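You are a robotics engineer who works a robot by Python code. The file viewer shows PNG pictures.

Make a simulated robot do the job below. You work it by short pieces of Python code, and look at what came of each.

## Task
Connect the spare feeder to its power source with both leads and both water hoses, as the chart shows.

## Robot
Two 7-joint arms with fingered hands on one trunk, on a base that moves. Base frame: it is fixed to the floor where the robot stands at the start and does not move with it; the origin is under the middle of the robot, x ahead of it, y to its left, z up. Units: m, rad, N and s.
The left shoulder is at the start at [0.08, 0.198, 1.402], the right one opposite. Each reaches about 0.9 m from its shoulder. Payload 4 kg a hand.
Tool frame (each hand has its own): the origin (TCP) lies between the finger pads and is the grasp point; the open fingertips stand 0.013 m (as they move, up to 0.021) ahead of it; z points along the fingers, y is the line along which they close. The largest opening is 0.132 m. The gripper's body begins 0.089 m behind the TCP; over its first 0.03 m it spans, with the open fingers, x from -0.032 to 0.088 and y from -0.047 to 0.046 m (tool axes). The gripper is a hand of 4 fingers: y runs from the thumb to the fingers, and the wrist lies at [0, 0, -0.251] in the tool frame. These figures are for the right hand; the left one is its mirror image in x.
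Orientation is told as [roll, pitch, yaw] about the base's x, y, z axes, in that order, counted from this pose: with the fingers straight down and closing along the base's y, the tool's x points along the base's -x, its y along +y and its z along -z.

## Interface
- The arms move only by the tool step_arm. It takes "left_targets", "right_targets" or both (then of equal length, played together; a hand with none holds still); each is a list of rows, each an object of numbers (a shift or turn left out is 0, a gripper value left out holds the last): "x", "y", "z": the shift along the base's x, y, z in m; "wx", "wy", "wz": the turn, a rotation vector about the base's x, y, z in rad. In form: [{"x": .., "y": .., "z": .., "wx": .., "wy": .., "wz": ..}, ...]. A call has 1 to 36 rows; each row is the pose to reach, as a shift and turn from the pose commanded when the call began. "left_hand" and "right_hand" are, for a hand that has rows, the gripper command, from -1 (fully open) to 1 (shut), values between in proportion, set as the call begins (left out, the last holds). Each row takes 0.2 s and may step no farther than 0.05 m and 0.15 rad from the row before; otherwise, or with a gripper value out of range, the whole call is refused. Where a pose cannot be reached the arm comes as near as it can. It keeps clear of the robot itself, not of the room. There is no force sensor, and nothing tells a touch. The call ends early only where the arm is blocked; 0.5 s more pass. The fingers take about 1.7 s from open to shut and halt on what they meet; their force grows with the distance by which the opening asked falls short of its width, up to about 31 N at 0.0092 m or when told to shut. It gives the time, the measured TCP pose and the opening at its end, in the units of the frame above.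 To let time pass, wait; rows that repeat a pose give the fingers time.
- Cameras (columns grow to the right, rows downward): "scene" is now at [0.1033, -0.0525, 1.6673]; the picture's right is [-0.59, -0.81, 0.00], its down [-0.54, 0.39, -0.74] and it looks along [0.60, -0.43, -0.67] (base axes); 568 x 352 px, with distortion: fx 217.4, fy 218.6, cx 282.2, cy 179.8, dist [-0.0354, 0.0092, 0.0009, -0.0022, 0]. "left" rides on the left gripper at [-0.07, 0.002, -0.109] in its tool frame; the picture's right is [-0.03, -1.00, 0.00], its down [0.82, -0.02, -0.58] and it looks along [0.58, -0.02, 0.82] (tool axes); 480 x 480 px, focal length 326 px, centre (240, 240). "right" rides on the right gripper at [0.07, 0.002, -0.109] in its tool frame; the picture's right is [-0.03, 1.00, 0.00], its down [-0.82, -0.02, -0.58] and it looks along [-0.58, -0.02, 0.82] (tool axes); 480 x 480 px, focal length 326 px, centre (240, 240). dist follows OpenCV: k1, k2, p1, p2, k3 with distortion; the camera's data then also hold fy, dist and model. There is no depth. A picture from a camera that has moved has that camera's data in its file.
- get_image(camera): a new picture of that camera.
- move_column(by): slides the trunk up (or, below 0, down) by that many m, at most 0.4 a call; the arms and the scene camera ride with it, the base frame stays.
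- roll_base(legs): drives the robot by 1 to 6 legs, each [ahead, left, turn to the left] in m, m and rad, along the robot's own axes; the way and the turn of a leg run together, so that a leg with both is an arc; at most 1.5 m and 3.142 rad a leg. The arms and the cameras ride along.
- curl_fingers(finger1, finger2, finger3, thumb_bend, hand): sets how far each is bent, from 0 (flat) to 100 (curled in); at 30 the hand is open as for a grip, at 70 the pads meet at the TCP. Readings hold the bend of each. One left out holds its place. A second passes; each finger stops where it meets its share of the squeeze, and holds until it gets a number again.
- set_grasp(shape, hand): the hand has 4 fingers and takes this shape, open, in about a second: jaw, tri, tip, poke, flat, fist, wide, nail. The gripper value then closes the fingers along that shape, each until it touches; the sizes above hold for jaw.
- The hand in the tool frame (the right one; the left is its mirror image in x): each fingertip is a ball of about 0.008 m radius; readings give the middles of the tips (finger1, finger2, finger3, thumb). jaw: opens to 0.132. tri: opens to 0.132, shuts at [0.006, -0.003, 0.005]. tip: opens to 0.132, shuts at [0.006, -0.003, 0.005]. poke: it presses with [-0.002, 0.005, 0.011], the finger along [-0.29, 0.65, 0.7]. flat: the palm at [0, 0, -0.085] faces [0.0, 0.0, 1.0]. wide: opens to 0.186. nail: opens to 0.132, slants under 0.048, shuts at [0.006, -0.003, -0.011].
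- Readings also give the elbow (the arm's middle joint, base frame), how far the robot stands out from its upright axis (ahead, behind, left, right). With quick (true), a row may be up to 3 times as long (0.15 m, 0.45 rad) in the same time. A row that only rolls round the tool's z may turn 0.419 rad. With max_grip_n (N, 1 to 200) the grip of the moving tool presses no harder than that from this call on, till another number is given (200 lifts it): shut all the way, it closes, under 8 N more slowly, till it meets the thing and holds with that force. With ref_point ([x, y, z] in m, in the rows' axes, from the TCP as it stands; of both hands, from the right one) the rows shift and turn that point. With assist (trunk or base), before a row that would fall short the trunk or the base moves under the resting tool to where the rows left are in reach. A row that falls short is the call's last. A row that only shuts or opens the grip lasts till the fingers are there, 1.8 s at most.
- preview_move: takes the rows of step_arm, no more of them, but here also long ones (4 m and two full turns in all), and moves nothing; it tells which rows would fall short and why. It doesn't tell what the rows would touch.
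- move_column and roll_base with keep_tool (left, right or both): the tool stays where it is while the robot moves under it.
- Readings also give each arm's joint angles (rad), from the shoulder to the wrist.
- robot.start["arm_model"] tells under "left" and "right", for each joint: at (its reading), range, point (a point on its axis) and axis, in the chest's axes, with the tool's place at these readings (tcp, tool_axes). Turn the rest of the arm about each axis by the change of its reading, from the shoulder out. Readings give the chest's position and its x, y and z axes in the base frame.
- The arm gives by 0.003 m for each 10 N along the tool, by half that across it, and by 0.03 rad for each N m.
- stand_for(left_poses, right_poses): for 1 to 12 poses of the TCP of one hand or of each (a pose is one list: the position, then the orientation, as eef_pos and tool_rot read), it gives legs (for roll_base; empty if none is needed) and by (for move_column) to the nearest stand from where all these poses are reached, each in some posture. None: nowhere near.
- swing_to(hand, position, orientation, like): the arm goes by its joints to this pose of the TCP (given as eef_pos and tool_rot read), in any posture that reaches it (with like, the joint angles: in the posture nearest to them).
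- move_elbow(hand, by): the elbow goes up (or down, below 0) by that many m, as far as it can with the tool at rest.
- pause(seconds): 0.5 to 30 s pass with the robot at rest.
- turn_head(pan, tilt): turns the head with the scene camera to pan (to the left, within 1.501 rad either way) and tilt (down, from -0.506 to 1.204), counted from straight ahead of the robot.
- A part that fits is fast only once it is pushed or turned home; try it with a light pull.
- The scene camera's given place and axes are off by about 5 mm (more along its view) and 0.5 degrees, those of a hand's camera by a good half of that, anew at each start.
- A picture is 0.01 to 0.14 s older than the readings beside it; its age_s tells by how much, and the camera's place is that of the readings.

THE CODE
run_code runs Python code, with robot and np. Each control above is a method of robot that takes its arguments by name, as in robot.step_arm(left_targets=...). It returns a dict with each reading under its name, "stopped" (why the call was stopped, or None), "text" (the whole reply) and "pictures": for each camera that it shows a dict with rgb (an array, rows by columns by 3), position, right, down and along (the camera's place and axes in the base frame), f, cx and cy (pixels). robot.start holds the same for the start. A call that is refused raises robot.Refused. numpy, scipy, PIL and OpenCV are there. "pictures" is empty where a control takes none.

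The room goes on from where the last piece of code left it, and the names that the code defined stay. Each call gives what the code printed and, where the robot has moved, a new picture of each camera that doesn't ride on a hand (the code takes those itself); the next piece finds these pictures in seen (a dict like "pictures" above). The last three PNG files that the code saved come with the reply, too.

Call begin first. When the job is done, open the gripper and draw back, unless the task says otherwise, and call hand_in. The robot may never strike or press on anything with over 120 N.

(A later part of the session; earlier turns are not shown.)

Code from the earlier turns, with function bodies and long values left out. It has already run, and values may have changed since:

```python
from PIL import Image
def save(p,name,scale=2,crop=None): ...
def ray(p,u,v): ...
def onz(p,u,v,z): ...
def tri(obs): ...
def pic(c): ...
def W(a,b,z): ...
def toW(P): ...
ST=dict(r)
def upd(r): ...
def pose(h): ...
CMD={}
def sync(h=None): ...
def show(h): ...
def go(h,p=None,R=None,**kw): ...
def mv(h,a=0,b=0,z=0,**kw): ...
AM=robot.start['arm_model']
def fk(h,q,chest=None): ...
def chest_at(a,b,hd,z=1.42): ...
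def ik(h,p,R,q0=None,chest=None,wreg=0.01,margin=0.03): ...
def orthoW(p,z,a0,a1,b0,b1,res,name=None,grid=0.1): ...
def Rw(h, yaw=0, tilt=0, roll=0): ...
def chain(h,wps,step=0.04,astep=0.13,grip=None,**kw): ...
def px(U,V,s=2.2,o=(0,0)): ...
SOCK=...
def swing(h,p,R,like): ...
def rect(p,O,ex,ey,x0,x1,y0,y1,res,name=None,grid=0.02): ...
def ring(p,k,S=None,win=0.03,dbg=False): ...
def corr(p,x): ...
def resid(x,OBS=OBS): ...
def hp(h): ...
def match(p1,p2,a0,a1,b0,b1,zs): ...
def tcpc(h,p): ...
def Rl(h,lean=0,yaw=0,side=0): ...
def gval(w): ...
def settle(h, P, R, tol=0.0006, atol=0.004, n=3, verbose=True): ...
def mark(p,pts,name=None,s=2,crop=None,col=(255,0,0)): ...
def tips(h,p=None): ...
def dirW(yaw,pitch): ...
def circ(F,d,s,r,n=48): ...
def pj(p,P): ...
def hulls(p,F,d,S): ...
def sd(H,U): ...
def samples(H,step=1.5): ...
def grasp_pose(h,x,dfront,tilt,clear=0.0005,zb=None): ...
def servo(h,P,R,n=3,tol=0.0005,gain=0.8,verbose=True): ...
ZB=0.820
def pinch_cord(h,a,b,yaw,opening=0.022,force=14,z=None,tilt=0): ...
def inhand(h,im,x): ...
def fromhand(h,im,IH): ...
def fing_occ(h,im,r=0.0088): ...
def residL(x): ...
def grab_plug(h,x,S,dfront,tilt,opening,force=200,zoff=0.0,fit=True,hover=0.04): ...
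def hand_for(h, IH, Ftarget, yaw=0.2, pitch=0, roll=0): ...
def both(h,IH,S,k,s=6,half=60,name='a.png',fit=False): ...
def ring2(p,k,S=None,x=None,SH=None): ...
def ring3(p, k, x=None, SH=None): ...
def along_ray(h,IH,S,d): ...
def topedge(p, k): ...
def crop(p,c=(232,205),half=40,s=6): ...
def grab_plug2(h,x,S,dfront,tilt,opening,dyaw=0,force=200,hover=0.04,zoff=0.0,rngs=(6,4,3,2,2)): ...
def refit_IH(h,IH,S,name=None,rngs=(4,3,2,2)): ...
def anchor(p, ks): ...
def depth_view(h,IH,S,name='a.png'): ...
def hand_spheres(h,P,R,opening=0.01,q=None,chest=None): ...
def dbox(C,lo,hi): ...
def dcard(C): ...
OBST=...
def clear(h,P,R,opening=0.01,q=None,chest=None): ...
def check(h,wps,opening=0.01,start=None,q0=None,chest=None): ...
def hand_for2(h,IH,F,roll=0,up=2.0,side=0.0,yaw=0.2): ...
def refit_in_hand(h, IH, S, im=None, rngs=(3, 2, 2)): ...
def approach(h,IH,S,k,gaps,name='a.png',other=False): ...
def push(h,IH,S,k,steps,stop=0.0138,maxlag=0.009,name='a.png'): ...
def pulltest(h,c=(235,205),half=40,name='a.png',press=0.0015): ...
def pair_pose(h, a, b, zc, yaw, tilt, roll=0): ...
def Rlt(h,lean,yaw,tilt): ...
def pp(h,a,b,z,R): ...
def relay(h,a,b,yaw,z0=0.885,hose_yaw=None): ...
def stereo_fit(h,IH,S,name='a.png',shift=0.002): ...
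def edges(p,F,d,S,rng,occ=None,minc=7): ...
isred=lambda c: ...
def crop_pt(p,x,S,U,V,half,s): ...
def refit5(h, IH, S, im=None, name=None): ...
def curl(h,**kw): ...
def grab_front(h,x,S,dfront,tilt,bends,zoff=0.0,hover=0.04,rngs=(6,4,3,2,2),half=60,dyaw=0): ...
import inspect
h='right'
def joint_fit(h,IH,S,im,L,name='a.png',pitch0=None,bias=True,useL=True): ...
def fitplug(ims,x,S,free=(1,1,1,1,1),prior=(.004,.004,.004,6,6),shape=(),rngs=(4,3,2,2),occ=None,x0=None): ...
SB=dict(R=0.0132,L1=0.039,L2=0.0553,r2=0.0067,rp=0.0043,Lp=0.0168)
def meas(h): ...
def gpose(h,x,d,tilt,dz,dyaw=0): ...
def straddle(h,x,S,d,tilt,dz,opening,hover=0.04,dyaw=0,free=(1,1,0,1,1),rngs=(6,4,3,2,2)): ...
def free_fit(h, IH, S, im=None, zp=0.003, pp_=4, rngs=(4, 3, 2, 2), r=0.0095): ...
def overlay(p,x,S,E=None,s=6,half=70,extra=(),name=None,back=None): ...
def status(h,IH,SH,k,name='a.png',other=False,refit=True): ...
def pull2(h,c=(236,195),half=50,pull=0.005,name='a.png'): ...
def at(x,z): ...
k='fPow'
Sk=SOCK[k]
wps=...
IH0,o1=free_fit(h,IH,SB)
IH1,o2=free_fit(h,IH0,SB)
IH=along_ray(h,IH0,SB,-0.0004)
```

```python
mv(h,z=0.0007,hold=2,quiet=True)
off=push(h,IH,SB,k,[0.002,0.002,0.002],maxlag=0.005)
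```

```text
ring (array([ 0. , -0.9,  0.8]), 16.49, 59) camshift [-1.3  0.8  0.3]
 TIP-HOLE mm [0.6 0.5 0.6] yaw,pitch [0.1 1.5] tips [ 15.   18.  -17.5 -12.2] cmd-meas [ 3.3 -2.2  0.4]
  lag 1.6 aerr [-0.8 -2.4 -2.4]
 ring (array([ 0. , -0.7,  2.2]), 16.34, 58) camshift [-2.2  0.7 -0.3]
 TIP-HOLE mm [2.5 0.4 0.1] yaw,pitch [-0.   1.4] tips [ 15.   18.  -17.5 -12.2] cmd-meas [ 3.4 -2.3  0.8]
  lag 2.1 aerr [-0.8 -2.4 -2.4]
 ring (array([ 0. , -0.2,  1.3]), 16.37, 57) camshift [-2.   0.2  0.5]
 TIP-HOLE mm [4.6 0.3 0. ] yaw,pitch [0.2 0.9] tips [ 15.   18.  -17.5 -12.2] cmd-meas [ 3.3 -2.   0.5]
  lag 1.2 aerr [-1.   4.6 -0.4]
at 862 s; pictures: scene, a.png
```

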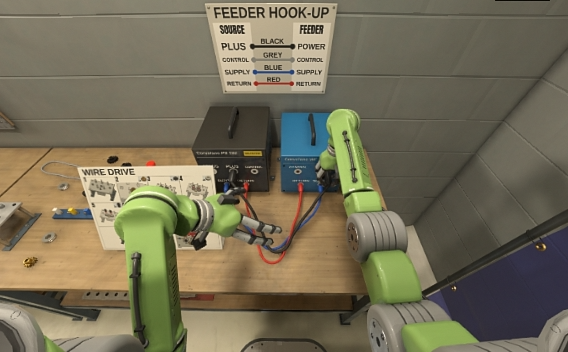

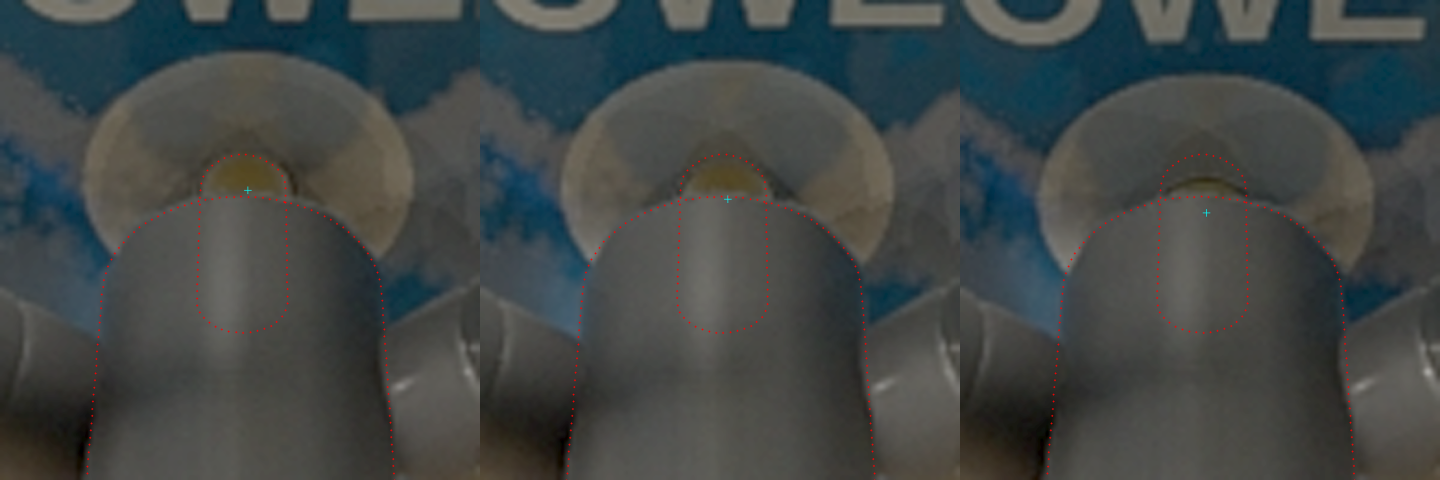

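```python
mv(h,b=-0.0004,z=-0.0003,hold=1,quiet=True)
off=push(h,IH,SB,k,[0.004,0.004,0.003,0.002,0.002,0.0015,0.0015,0.0015],stop=0.0148,maxlag=0.0095)
```

```text
ring (array([0. , 0.7, 2. ]), 16.29, 55) camshift [-2.4 -0.8  0.2]
 TIP-HOLE mm [ 8.7  0.  -0.5] yaw,pitch [0.4 1.1] tips [ 15.   18.  -17.3 -12.2] cmd-meas [ 3.2 -1.9  0.9]
  lag 1.3 aerr [-1.9  1.6  2.6]
 ring (array([-0. , -1.2,  1.7]), 16.29, 55) camshift [-2.3  1.1  0.5]
 TIP-HOLE mm [10.8  0.1 -0.5] yaw,pitch [0.3 0.9] tips [ 15.   18.  -17.3 -12.2] cmd-meas [ 5.  -2.   0.7]
  lag 3.5 aerr [-2.   3.6  0.6]
 ring (array([0. , 1.1, 1.9]), 16.31, 55) camshift [-2.2 -1.2  0.2]
 TIP-HOLE mm [12.2  0.1 -0.5] yaw,pitch [0.4 0.8] tips [ 15.   18.  -17.3 -12.4] cmd-meas [ 6.7 -2.   0.6]
  lag 4.9 aerr [-1.1  5.6  5.6]
 ring (array([ 0. , -0.2,  2.4]), 16.42, 55) camshift [-1.6  0.2 -0.9]
 TIP-HOLE mm [12.6  0.1 -0.6] yaw,pitch [0.5 0.8] tips [ 15.   18.  -17.3 -12.4] cmd-meas [ 8.2 -1.9  0.7]
  lag 6.3 aerr [-1.1  5.6  5.6]
 ring None camshift [0. 0. 0.]
 TIP-HOLE mm [19.2  0.6 -1.3] yaw,pitch [0.5 0.8] tips [ 15.   18.  -17.3 -12.4] cmd-meas [ 3.6 -2.3  1.4]
  lag 5.0 aerr [-0.2  9.6  4.7]
at 869 s; pictures: scene, a.png
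```

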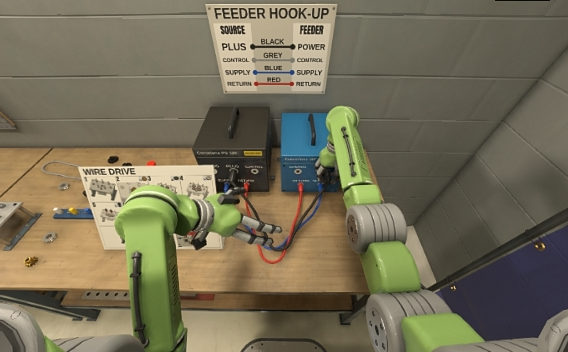

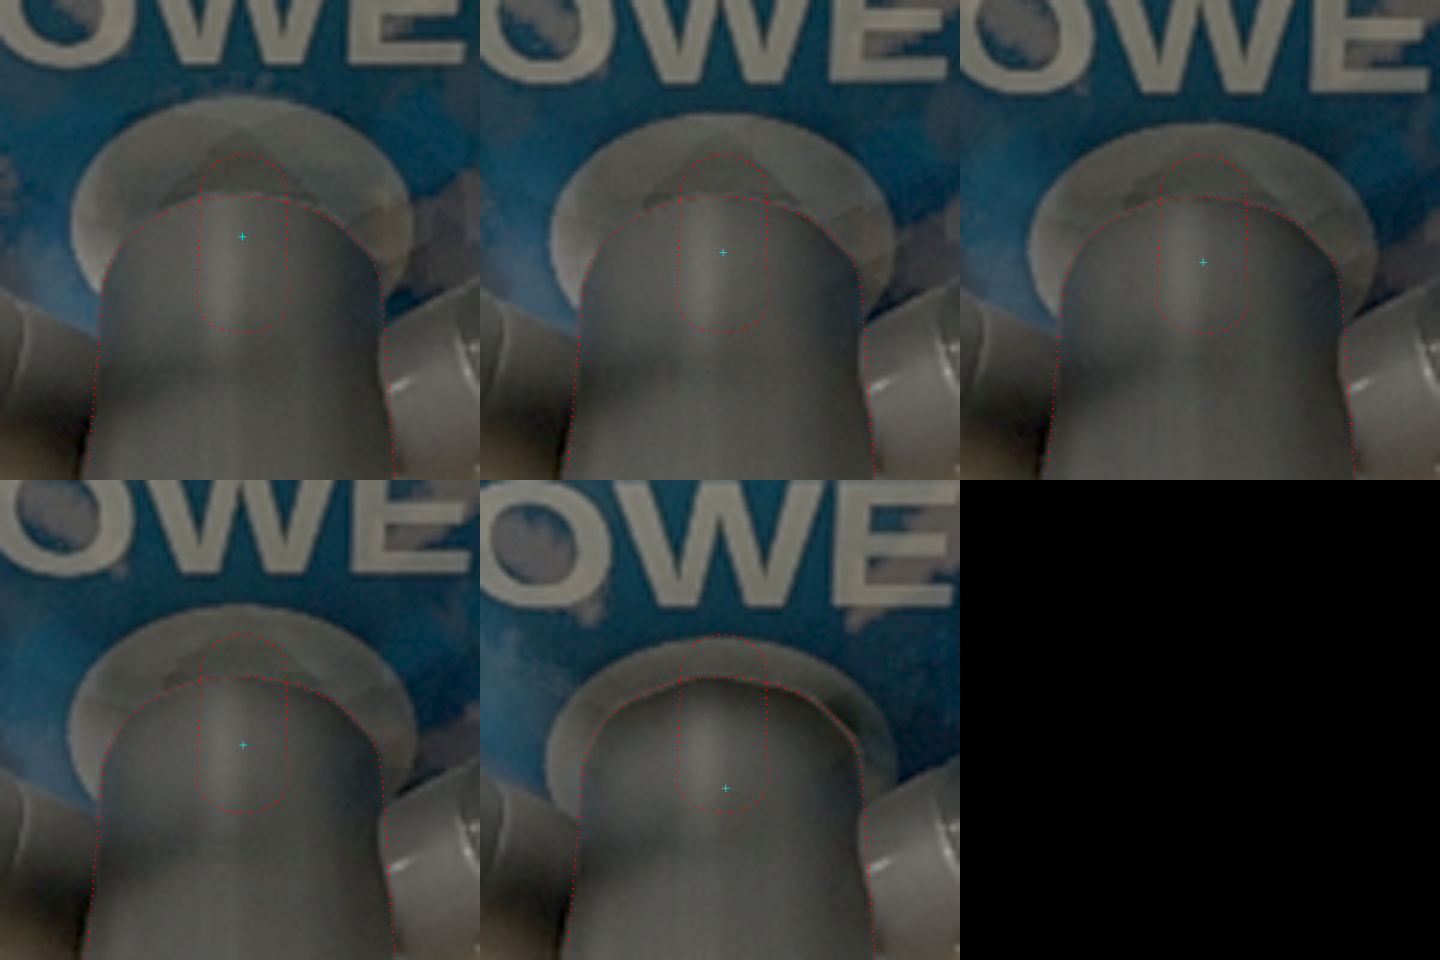

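```python
mv(h,a=0.002,step=0.001,hold=2,quiet=True)
pull2(h,c=(236,200),pull=0.006)
```

```text
now 0.9063 lag 6.2
eased 0.9057 lag 0.6
pulled 0.9055 lag -5.1 [[0.0175, 0.015, 0.0041], [-0.0186, 0.018, 0.0054], [-0.0178, -0.0173, 0.0044], [0.0193, -0.012, 0.0042]]
at 876 s; pictures: scene, a.png
```

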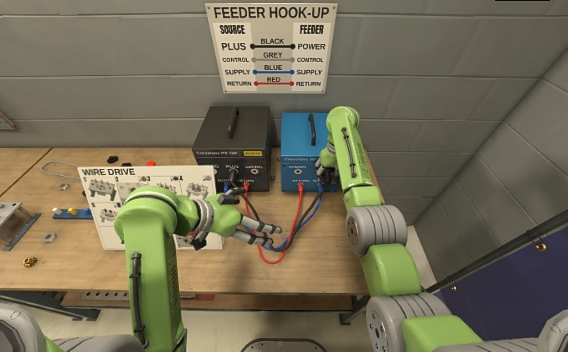

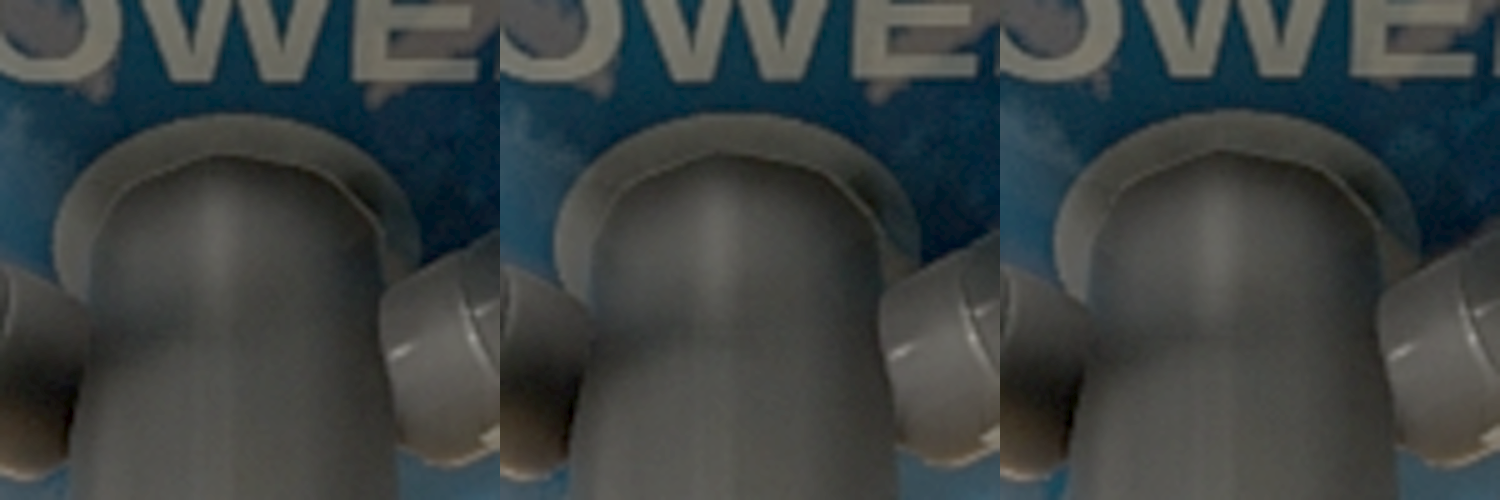

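```python
go(h,grip=gval(0.044),hold=3,quiet=True); R=CMD[h][1]; P=CMD[h][0]
wp=[(P+W(-0.003,0,0)-R[:,2]*0.012,R),(P+W(-0.012,0,0)-R[:,2]*0.04,R),(W(0.86,-0.72,1.0),Rw(h,20,12)),(W(0.85,-0.763,0.985),Rw(h,45,12,0))]
check(h,wp,0.044); chain(h,wp,step=0.012,astep=0.08,hold=1); go(h,grip=gval(0.07),hold=3,quiet=True)
FREE=['sCtl','fCtl']; im=anchor(hp(h),FREE)
x=np.r_[SOCK['fPow'],0,0]; x2,_,e,E=fitplug([im],x,SB,free=(1,0,0,0,0),rngs=(3,2,2),occ=[fing_occ(h,im)]); print(np.round((x2-x)*1000,1),e)
overlay(im,x,SB,E[0],half=60,s=7,name='a.png'); save(im,'b.png',2)
```

```text
0 [-0.06  0.5   0.91  0.48  0.82 -2.27 -0.71] ik 0.0000 {'fdr': (0.005, 'finger')}
1 [-0.07  0.46  1.03  0.45  0.89 -2.37 -0.64] ik 0.0000 {'fdr': (0.01, 'finger')}
2 [ 0.09  0.15  1.19  0.74  1.02 -2.42 -1.04] ik 0.0000 {'fdr': (0.022, 'finger')}
3 [ 0.21  0.2   1.09  0.76  1.18 -2.51 -1.5 ] ik 0.0000 {'fdr': (0.05, 'finger')}
right W [ 0.8494 -0.7614  0.9844] err [-0.0006  0.0016 -0.0006] aerr [0.0032 0.001  0.0022] w 0.0452 q [0.209, 0.183, 1.131, 0.733, 1.171, -2.492, -1.506] t 881.4
 anchor ['fCtl'] [-0.7  0.5  0.3]
[-0.6  0.   0.   0.   0. ] 0.2034716997823942
at 883 s; pictures: scene, a.png, b.png
```

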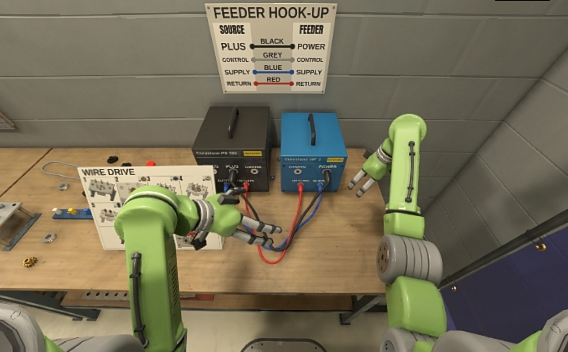

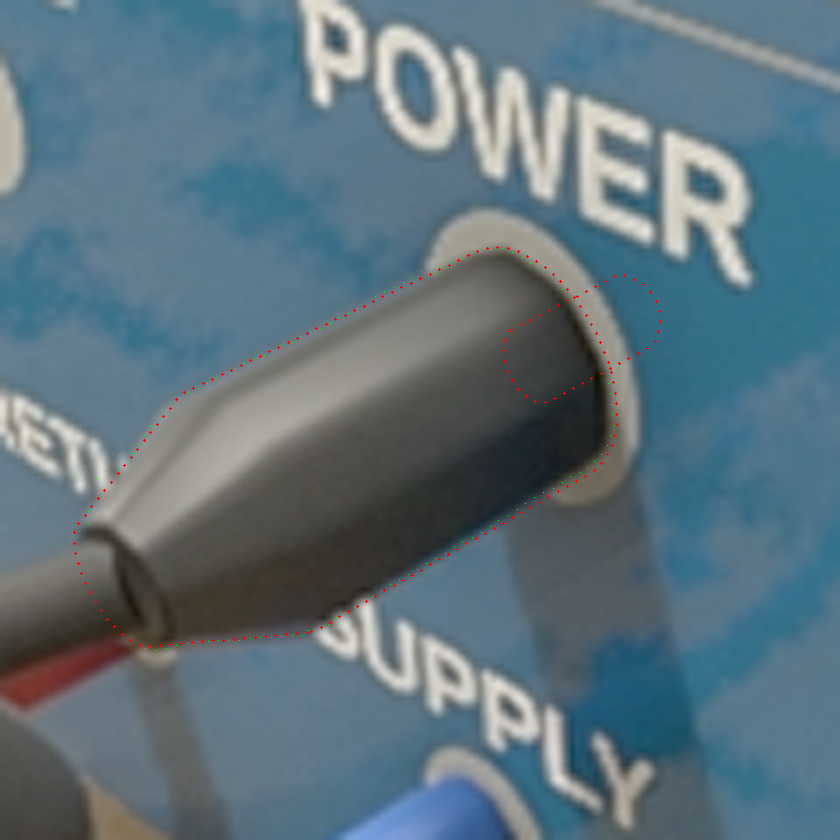

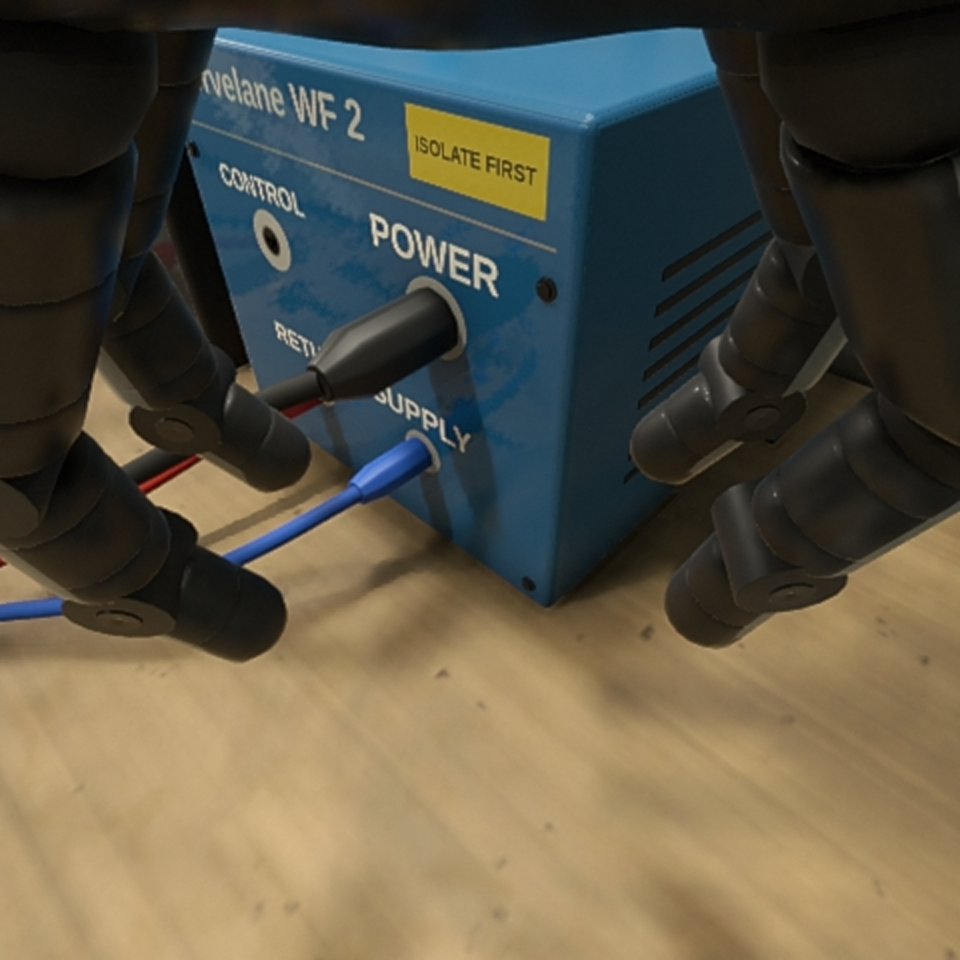

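```python
wp=[(W(0.78,-0.76,1.03),Rw(h,15,25)),(W(0.70,-0.75,1.07),Rw(h,5,40))]; check(h,wp,0.05); chain(h,wp,step=0.03,grip=gval(0.05))
r=upd(robot.move_column(by=0.09)); sync(); print(toW(ST['chest position']),ST['stands out'],ST['head pan, tilt']); show('left'); show('right')
r=upd(robot.roll_base(legs=[[-0.04,0,0]])); sync()
r=upd(robot.turn_head(pan=0.9,tilt=0.9)); save(pic('scene'),'a.png',2.4)
```

```text
0 [ 0.26 -0.39  1.45  1.2   1.11 -2.38 -1.09] ik 0.0000 {}
1 [ 0.31 -0.83  1.36  1.9   1.03 -2.19 -1.06] ik 0.0000 {}
STOPPED: stopped in row 8 (right hand): the arm was blocked (arm near the robot's body); the commanded pose is now the measured one
time: 885.1
left_eef_pos: [0.4809, -0.6231, 1.0814]
left_tool_rot: [-0.005, 0.787, 1.928]
left_gripper_width: 0.1307
left_shape: jaw
left_bend: [30.0, 30.0, 30.0, 31.0]
left_fingertips: [[-0.0181, 0.0737, 0.005], [0.0185, 0.0739, 0.0052], [0.0173, -0.0746, 0.0047], [-0.0175, -0.074, 0.0048]]
left_joint angles: [0.079, -1.007, 1.508, 1.826, 1.389, -2.18, -1.456]
left_elbow: [0.1768, -0.3905, 1.0772]
right_eef_pos: [0.4512, -0.9673, 1.0436]
right_tool_rot: [-0.009, -0.522, -0.143]
right_gripper_width: 0.0484
right_shape: jaw
right_bend: [55.0, 55.0, 55.0, 56.0]
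right_fingertips: [[0.0178, 0.0336
right W [ 0.7533 -0.7562  1.0436] err [ 0.0533 -0.0062 -0.0264] aerr [-0.0329  0.1733  0.1113] w 0.0484 q [0.267, -0.616, 1.517, 1.408, 1.065, -2.297, -1.084] t 885.1
[ 0.2524 -0.5023  1.385 ] [0.538, 0.275, 0.276, 0.341] [0.0, 0.85]
left W [ 0.6639 -0.4223  1.1726] err [0. 0. 0.] aerr [0. 0. 0.] w 0.1307 q [0.077, -1.019, 1.527, 1.817, 1.388, -2.18, -1.456] t 886.7
right W [ 0.7525 -0.7565  1.1331] err [0. 0. 0.] aerr [0. 0. 0.] w 0.0484 q [0.265, -0.616, 1.524, 1.405, 1.068, -2.304, -1.08] t 886.7
at 889 s; pictures: scene, a.png
```

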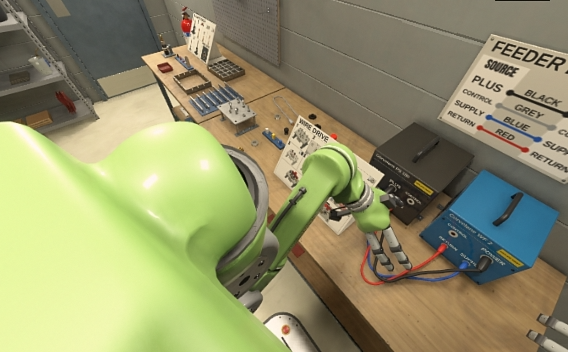

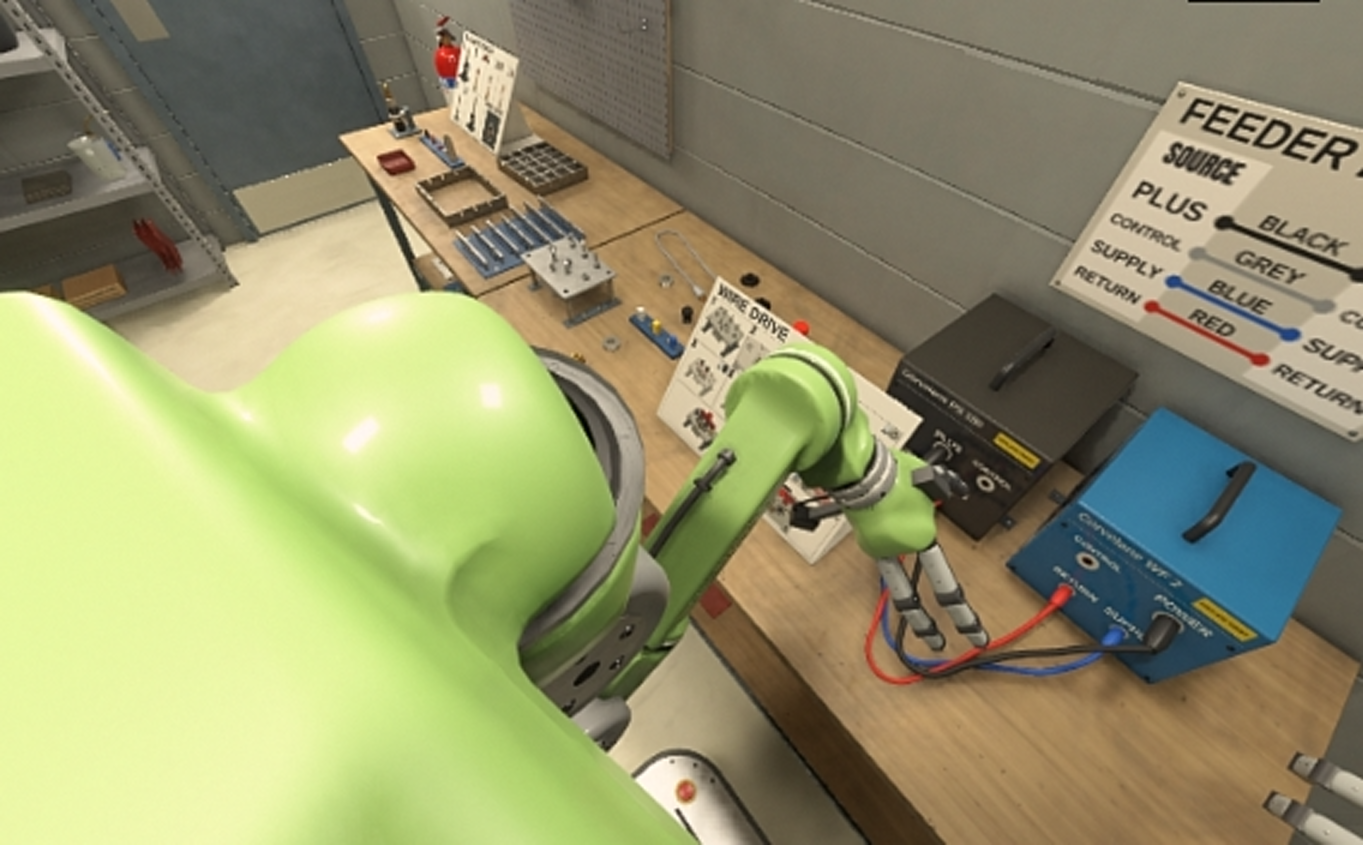

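```python
r=upd(robot.roll_base(legs=[[0,0.5,-0.007]])); print(toW(ST['chest position']),ST['robot x, y, heading'])
r=upd(robot.turn_head(pan=0.45,tilt=1.1)); save(pic('scene'),'a.png',2.4)
```

```text
[0.2122 0.0031 1.3843] [0.1977, -0.0663, -0.35]
at 894 s; pictures: scene, a.png
```

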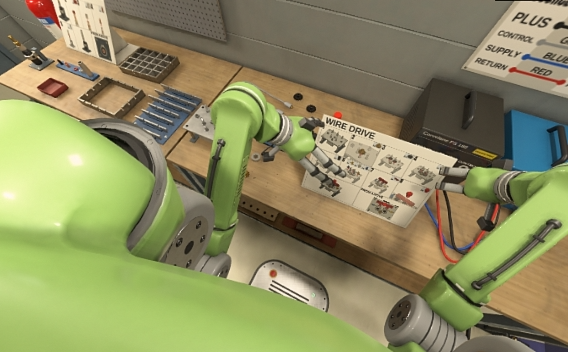

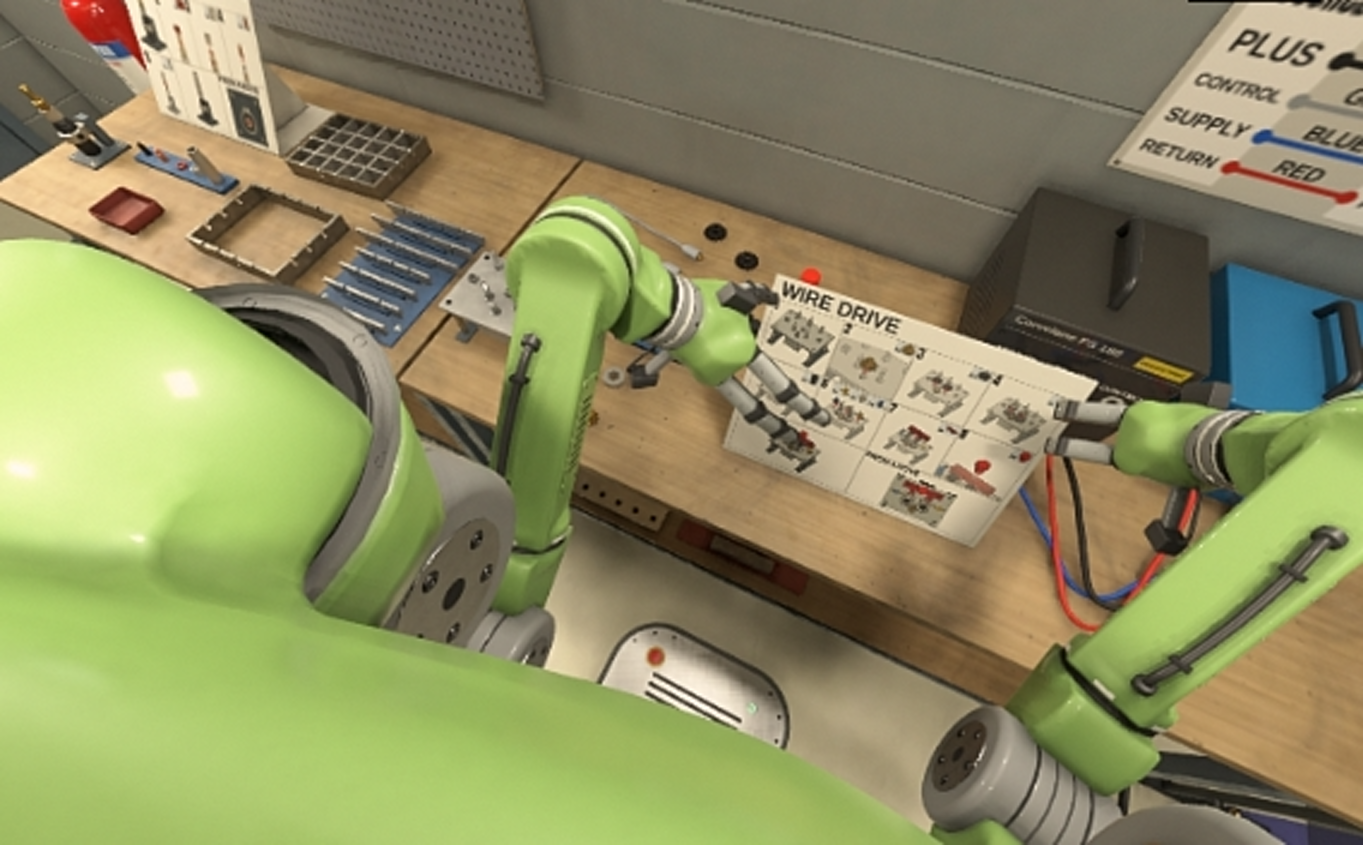

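```python
r=upd(robot.roll_base(legs=[[0,0.44,0.003]])); sync(); print(toW(ST['chest position']),ST['robot x, y, heading'])
r=upd(robot.turn_head(pan=0.0,tilt=0.9)); sync()
wp=[(W(0.80,0.58,1.14),Rw('left',-45,35)),(W(0.95,0.60,1.08),Rw('left',-30,30))]; check('left',wp,0.1)
s=pic('scene'); save(s,'a.png',2.4)
```

```text
[0.2122 0.4556 1.3832] [0.3553, 0.3588, -0.344]
0 [ 0.05 -0.17  1.39  0.98  1.2  -2.17 -1.47] ik 0.0000 {}
1 [ 0.    0.5   0.81  0.59  0.79 -1.74 -1.54] ik 0.0000 {}
at 898 s; pictures: scene, a.png
```

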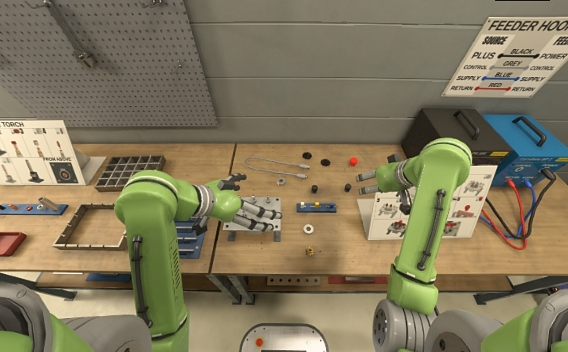

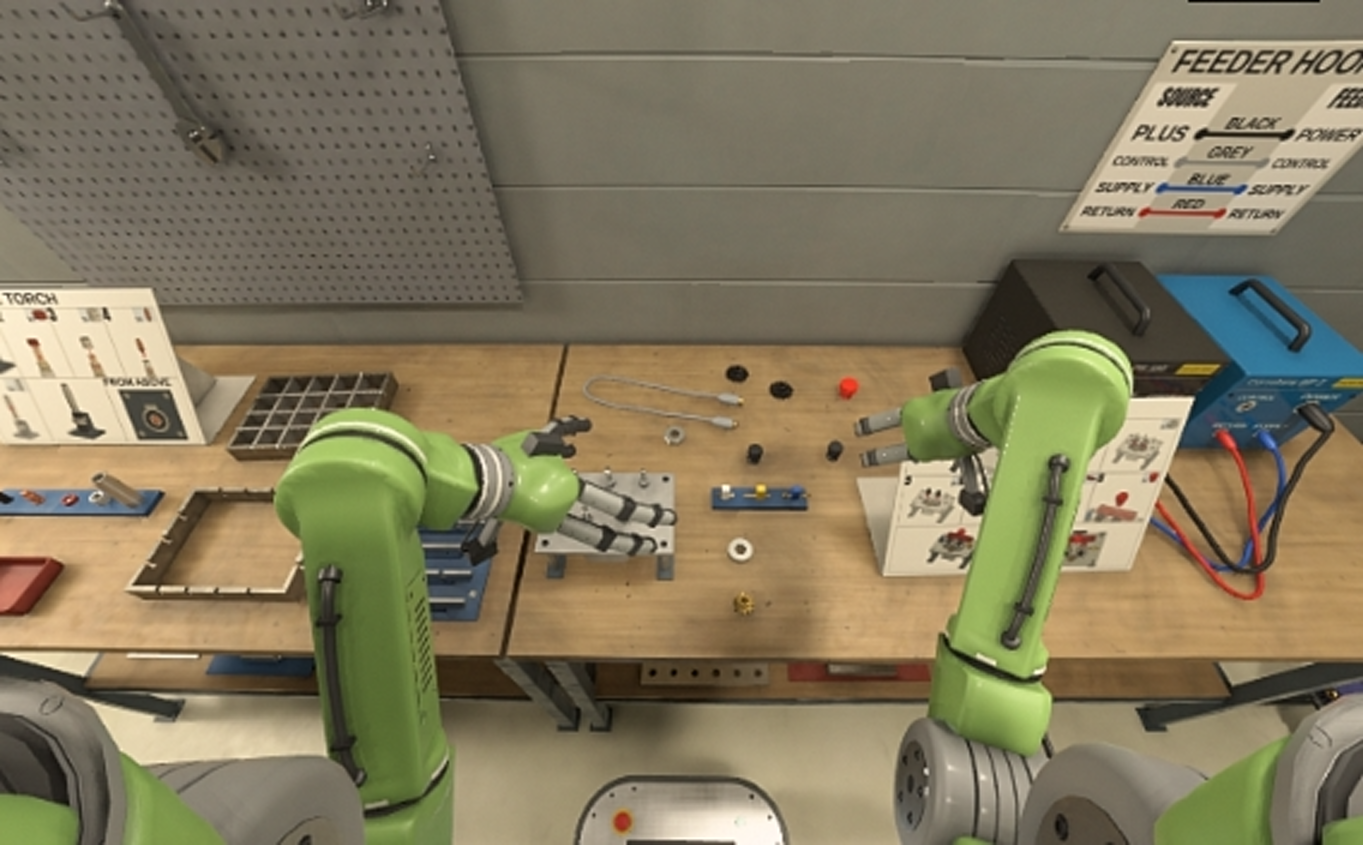

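```python
h='left'
r=upd(robot.roll_base(legs=[[0.04,0.04,-0.003]])); sync(); print(toW(ST['chest position']),ST['robot x, y, heading'],toW(pose('right')[0]))
wp=[(W(0.82,0.60,1.13),Rw(h,-40,35)),(W(0.98,0.60,1.04),Rw(h,-20,30))]; check(h,wp,0.12); chain(h,wp,step=0.03,hold=3)
g1=hp(h); save(g1,'a.png',2); orthoW(g1,ZB+0.004,0.9,1.22,0.28,0.76,0.0004,'b.png',grid=0.04);
```

```text
[0.2552 0.5009 1.3828] [0.4045, 0.382, -0.347] [0.7547 0.2468 1.1321]
0 [-0.02 -0.32  1.43  1.11  1.1  -2.12 -1.37] ik 0.0000 {}
1 [-0.11  0.37  0.85  0.65  0.61 -1.63 -1.32] ik 0.0000 {}
left W [0.9759 0.5978 1.0435] err [-0.0041 -0.0022  0.0035] aerr [0.0058 0.0007 0.0015] w 0.1307 q [-0.108, 0.361, 0.853, 0.691, 0.623, -1.67, -1.3] t 903.4
at 903 s; pictures: scene, a.png, b.png
```

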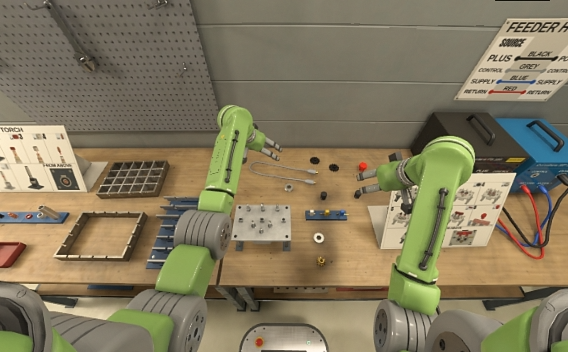

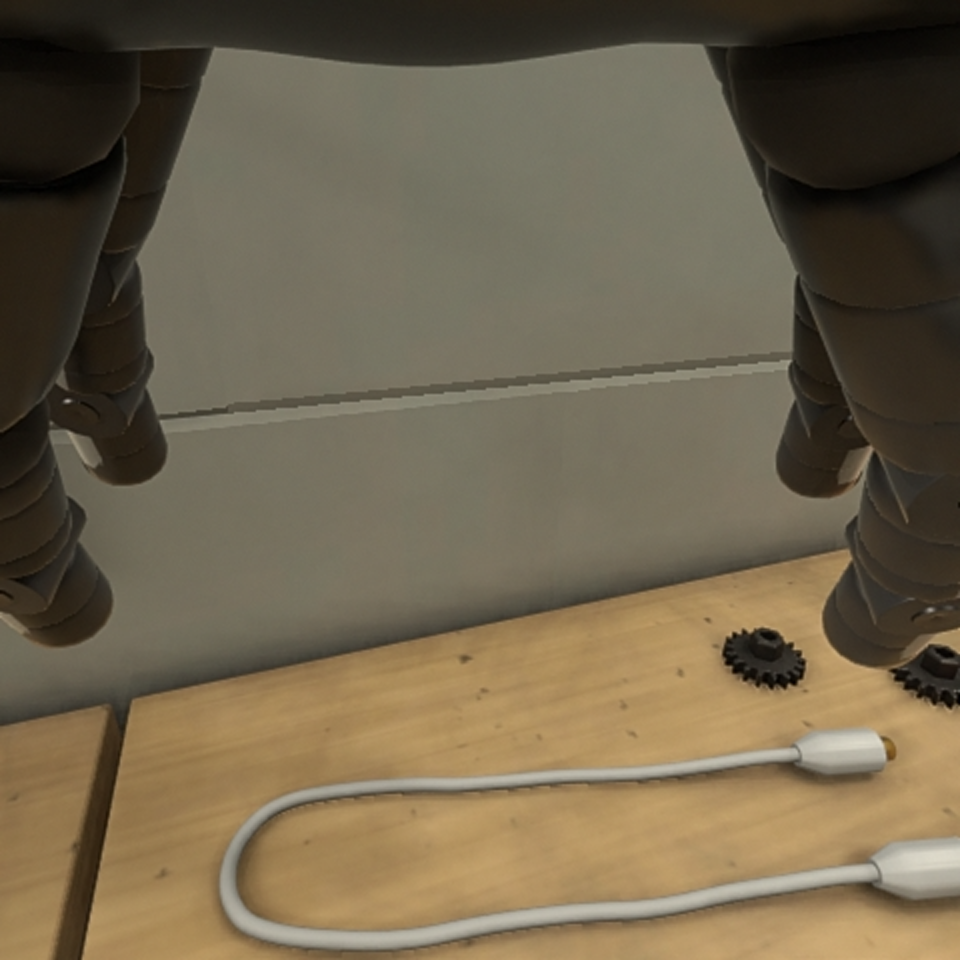

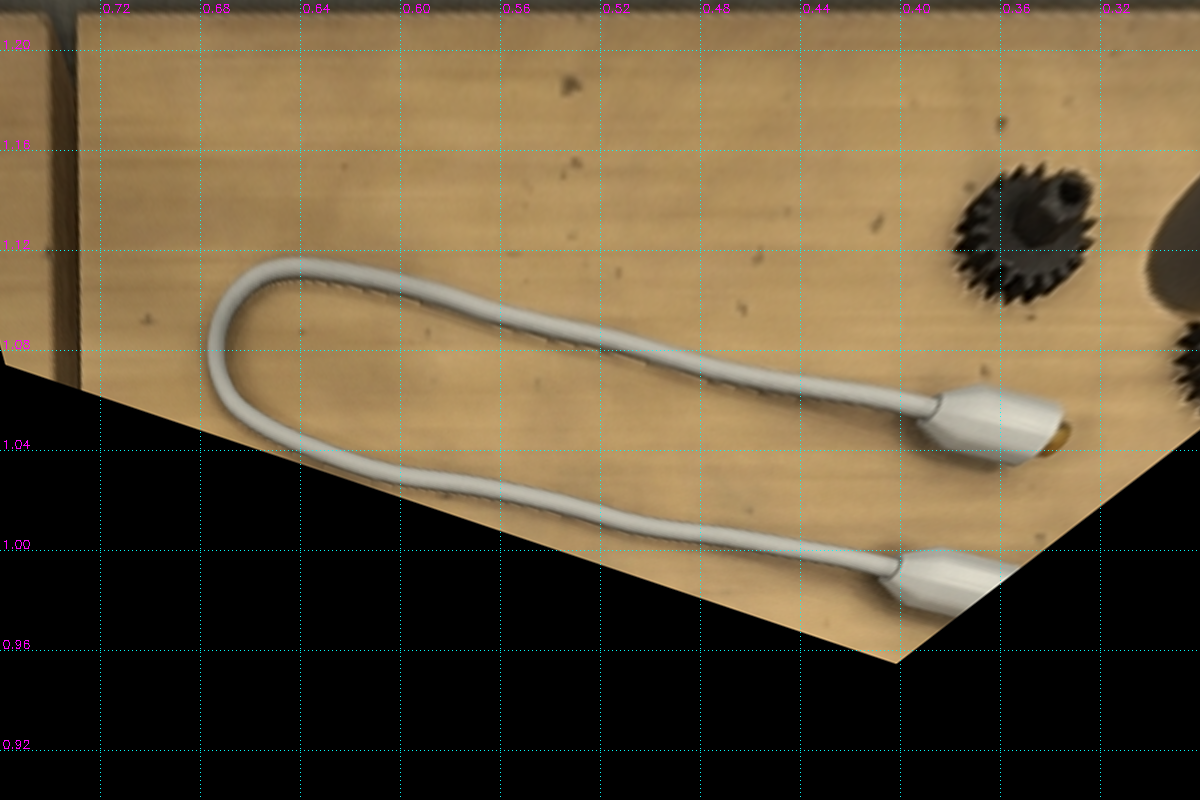

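```python
sA=s; sB=pic('scene'); save(sB,'a.png',8,crop=(215,180,315,260))
r0=hp('right'); save(r0,'b.png',1.5)
for zc in (1.30,1.24,1.18,1.12):
  for tilt in (30,35,40,45):
    P,R=pair_pose(h,1.088,0.672,0.826,-8,tilt); ch=chest_at(0.258,0.50,0,zc)
    q,ep,ea=ik(h,P,R,np.array([-0.1,0.7,0.6,0.4,0.6,-1.6,-1.3]),ch); J=fk(h,q,ch)[2]
    print(zc,tilt,np.round(q,2),'err %.4f %.3f'%(ep,ea),'elbow',np.round(toW(J[3]),3),'wrist',np.round(toW(J[5]),3))
print(AM[h]['range'])
```

```text
1.3 30 [-0.02  1.18 -0.21  0.33  0.29 -0.81 -1.52] err 0.0255 0.087 elbow [0.65  0.693 1.172] wrist [0.934 0.687 1.055]
1.3 35 [-0.02  1.16 -0.21  0.33  0.3  -0.73 -1.57] err 0.0173 0.053 elbow [0.647 0.694 1.166] wrist [0.93  0.689 1.046]
1.3 40 [-0.01  1.14 -0.21  0.33  0.31 -0.64 -1.63] err 0.0093 0.025 elbow [0.645 0.696 1.16 ] wrist [0.925 0.692 1.034]
1.3 45 [-0.01  1.12 -0.2   0.33  0.34 -0.54 -1.71] err 0.0016 0.004 elbow [0.641 0.697 1.153] wrist [0.919 0.695 1.02 ]
1.24 30 [-0.02  1.28 -0.21  0.33  0.33 -0.97 -1.47] err 0.0116 0.048 elbow [0.661 0.693 1.143] wrist [0.955 0.687 1.055]
1.24 35 [-0.01  1.26 -0.21  0.33  0.34 -0.9  -1.51] err 0.0025 0.009 elbow [0.659 0.695 1.138] wrist [0.952 0.69  1.046]
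1.24 40 [-0.01  0.94  0.16  0.37  0.36 -0.92 -1.51] err 0.0000 0.000 elbow [0.638 0.696 1.098] wrist [0.938 0.693 1.034]
1.24 45 [-0.01  0.78  0.29  0.45  0.37 -0.87 -1.54] err 0.0000 0.000 elbow [0.618 0.697 1.071] wrist [0.921 0.696 1.02 ]
1.18 30 [-0.02  1.37 -0.21  0.33  0.38 -1.13 -1.41] err 0.0031 0.014 elbow [0.669 0.693 1.115] wrist [0.97  0.688 1.056]
1.18 35 [-0.01  1.04  0.2   0.35  0.4  -1.16 -1.41] err 0.0000 0.000 elbow [0.651 0.695 1.076] wrist [0.957 0.691 1.047]
1.18 40 [-0.01  0.84  0.37  0.43  0.41 -1.13 -1.42] err 0.0000 0.000 elbow [0.631 0.696 1.045] wrist [0.938 0.693 1.034]
1.18 45 [-0.01  0.71  0.46  0.52  0.41 -1.07 -1.45] err 0.0000 0.000 elbow [0.613 0.697 1.02 ] wrist [0.921 0.696 1.02 ]
1.12 30 [-0.02  1.31  0.02  0.3   0.44 -1.32 -1.34] err 0.0000 0.000 elbow [0.669 0.693 1.073] wrist [0.976 0.688 1.057]
1.12 35 [-0.01  1.01  0.35  0.36  0.45 -1.33 -1.34] err 0.0000 0.000 elbow [0.65  0.695 1.034] wrist [0.957 0.691 1.047]
1.12 40 [-0.01  0.84  0.49  0.45  0.45 -1.29 -1.35] err 0.0000 0.000 elbow [0.632 0.696 1.004] wrist [0.938 0.693 1.034]
1.12 45 [-0.01  0.71  0.57  0.54  0.45 -1.23 -1.38] err 0.0000 0.000 elbow [0.616 0.697 0.979] wrist [0.921 0.696 1.02 ]
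[[-1.8675, 1.8675], [-1.15192, 2.16421], [-0.45379, 1.65806], [0.03491, 2.56563], [-2.86234, 2.86234], [-2.86234, 2.86234], [-3.00197, 3.00197]]
at 903 s; pictures: a.png, b.png
```

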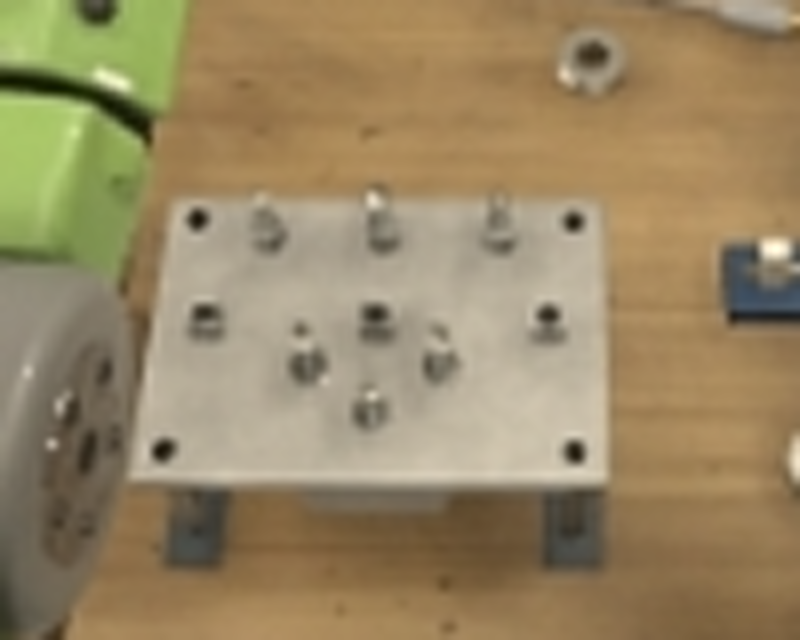

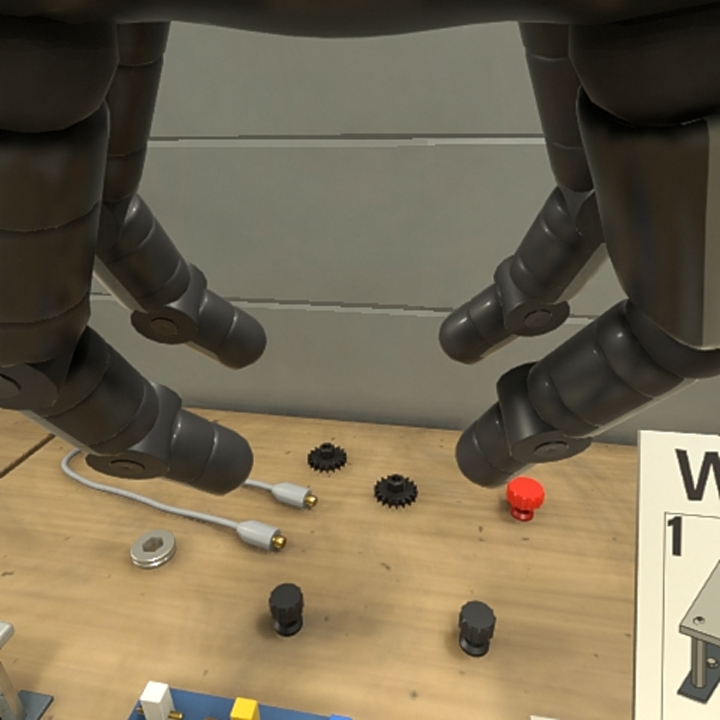

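```python
u=px(600,202,8,(215,180)); X,e=tri([(sB,*u),(r0,*px(13,627,1.5))]); print(toW(X),e); zt=X[2]
for U in [(170,198),(600,202),(608,482),(130,480),(381,240),(268,240)]: print(np.round(toW(onz(sB,*px(*U,8,(215,180)),zt)),3))
b=onz(sB,*px(381,240,8,(215,180)),zt); o,d=ray(sB,*px(378,190,8,(215,180))); t=np.linalg.norm((b-o)[:2])/np.linalg.norm(d[:2]); print('post top',toW(o+d*t))
for U in [(200,560),(575,560)]: print('foot',np.round(toW(onz(sB,*px(*U,8,(215,180)),ZB)),3))
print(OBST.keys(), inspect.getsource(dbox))
```

```text
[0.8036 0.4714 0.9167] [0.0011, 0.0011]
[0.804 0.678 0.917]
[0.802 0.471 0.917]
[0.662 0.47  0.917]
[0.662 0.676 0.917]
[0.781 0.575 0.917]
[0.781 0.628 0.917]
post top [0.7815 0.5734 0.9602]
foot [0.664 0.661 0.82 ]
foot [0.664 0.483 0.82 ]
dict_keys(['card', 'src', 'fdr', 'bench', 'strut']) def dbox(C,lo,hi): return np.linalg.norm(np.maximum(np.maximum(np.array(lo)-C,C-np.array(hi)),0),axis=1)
at 903 s; pictures: none, as the robot has not moved
```

```python
OBST['fix']=lambda C:np.minimum(dbox(C,(0.655,0.465,0.82),(0.81,0.683,0.92)),dbox(C,(0.68,0.49,0.82),(0.795,0.66,0.963)))
OBST['wall']=lambda C:1.215-C[:,0]
wp=[(W(0.88,0.62,1.14),Rw('left',-25,42)),(W(0.80,0.64,1.22),Rw('left',-30,55))]; check('left',wp,0.12); chain('left',wp,step=0.03)
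h='right'; wp=[(W(0.82,0.29,1.17),Rw(h,0,35))]; check(h,wp,0.05); chain(h,wp,step=0.03)
r=upd(robot.roll_base(legs=[[-0.02,0.0,0],[0,0.37,0]])); sync(); print(toW(ST['chest position']),ST['robot x, y, heading'])
save(pic('scene'),'a.png',2.4)
```

```text
0 [-0.01 -0.17  1.25  1.16  0.88 -1.88 -1.3 ] ik 0.0000 {}
1 [ 0.16 -0.51  1.4   1.54  1.17 -1.94 -1.36] ik 0.0000 {}
left W [0.7975 0.6367 1.2235] err [-0.0025 -0.0033  0.0035] aerr [ 0.0054 -0.0032  0.001 ] w 0.1307 q [0.15, -0.553, 1.447, 1.545, 1.164, -1.941, -1.361] t 906.2
0 [ 0.04 -0.38  1.51  1.23  0.78 -2.18 -0.83] ik 0.0000 {}
right W [0.8181 0.2897 1.1704] err [-0.0019 -0.0003  0.0004] aerr [ 0.0008 -0.0031 -0.0034] w 0.0483 q [0.037, -0.389, 1.524, 1.246, 0.798, -2.201, -0.815] t 907.2
[0.2332 0.8663 1.3744] [0.5102, 0.7351, -0.347]
at 911 s; pictures: scene, a.png
```

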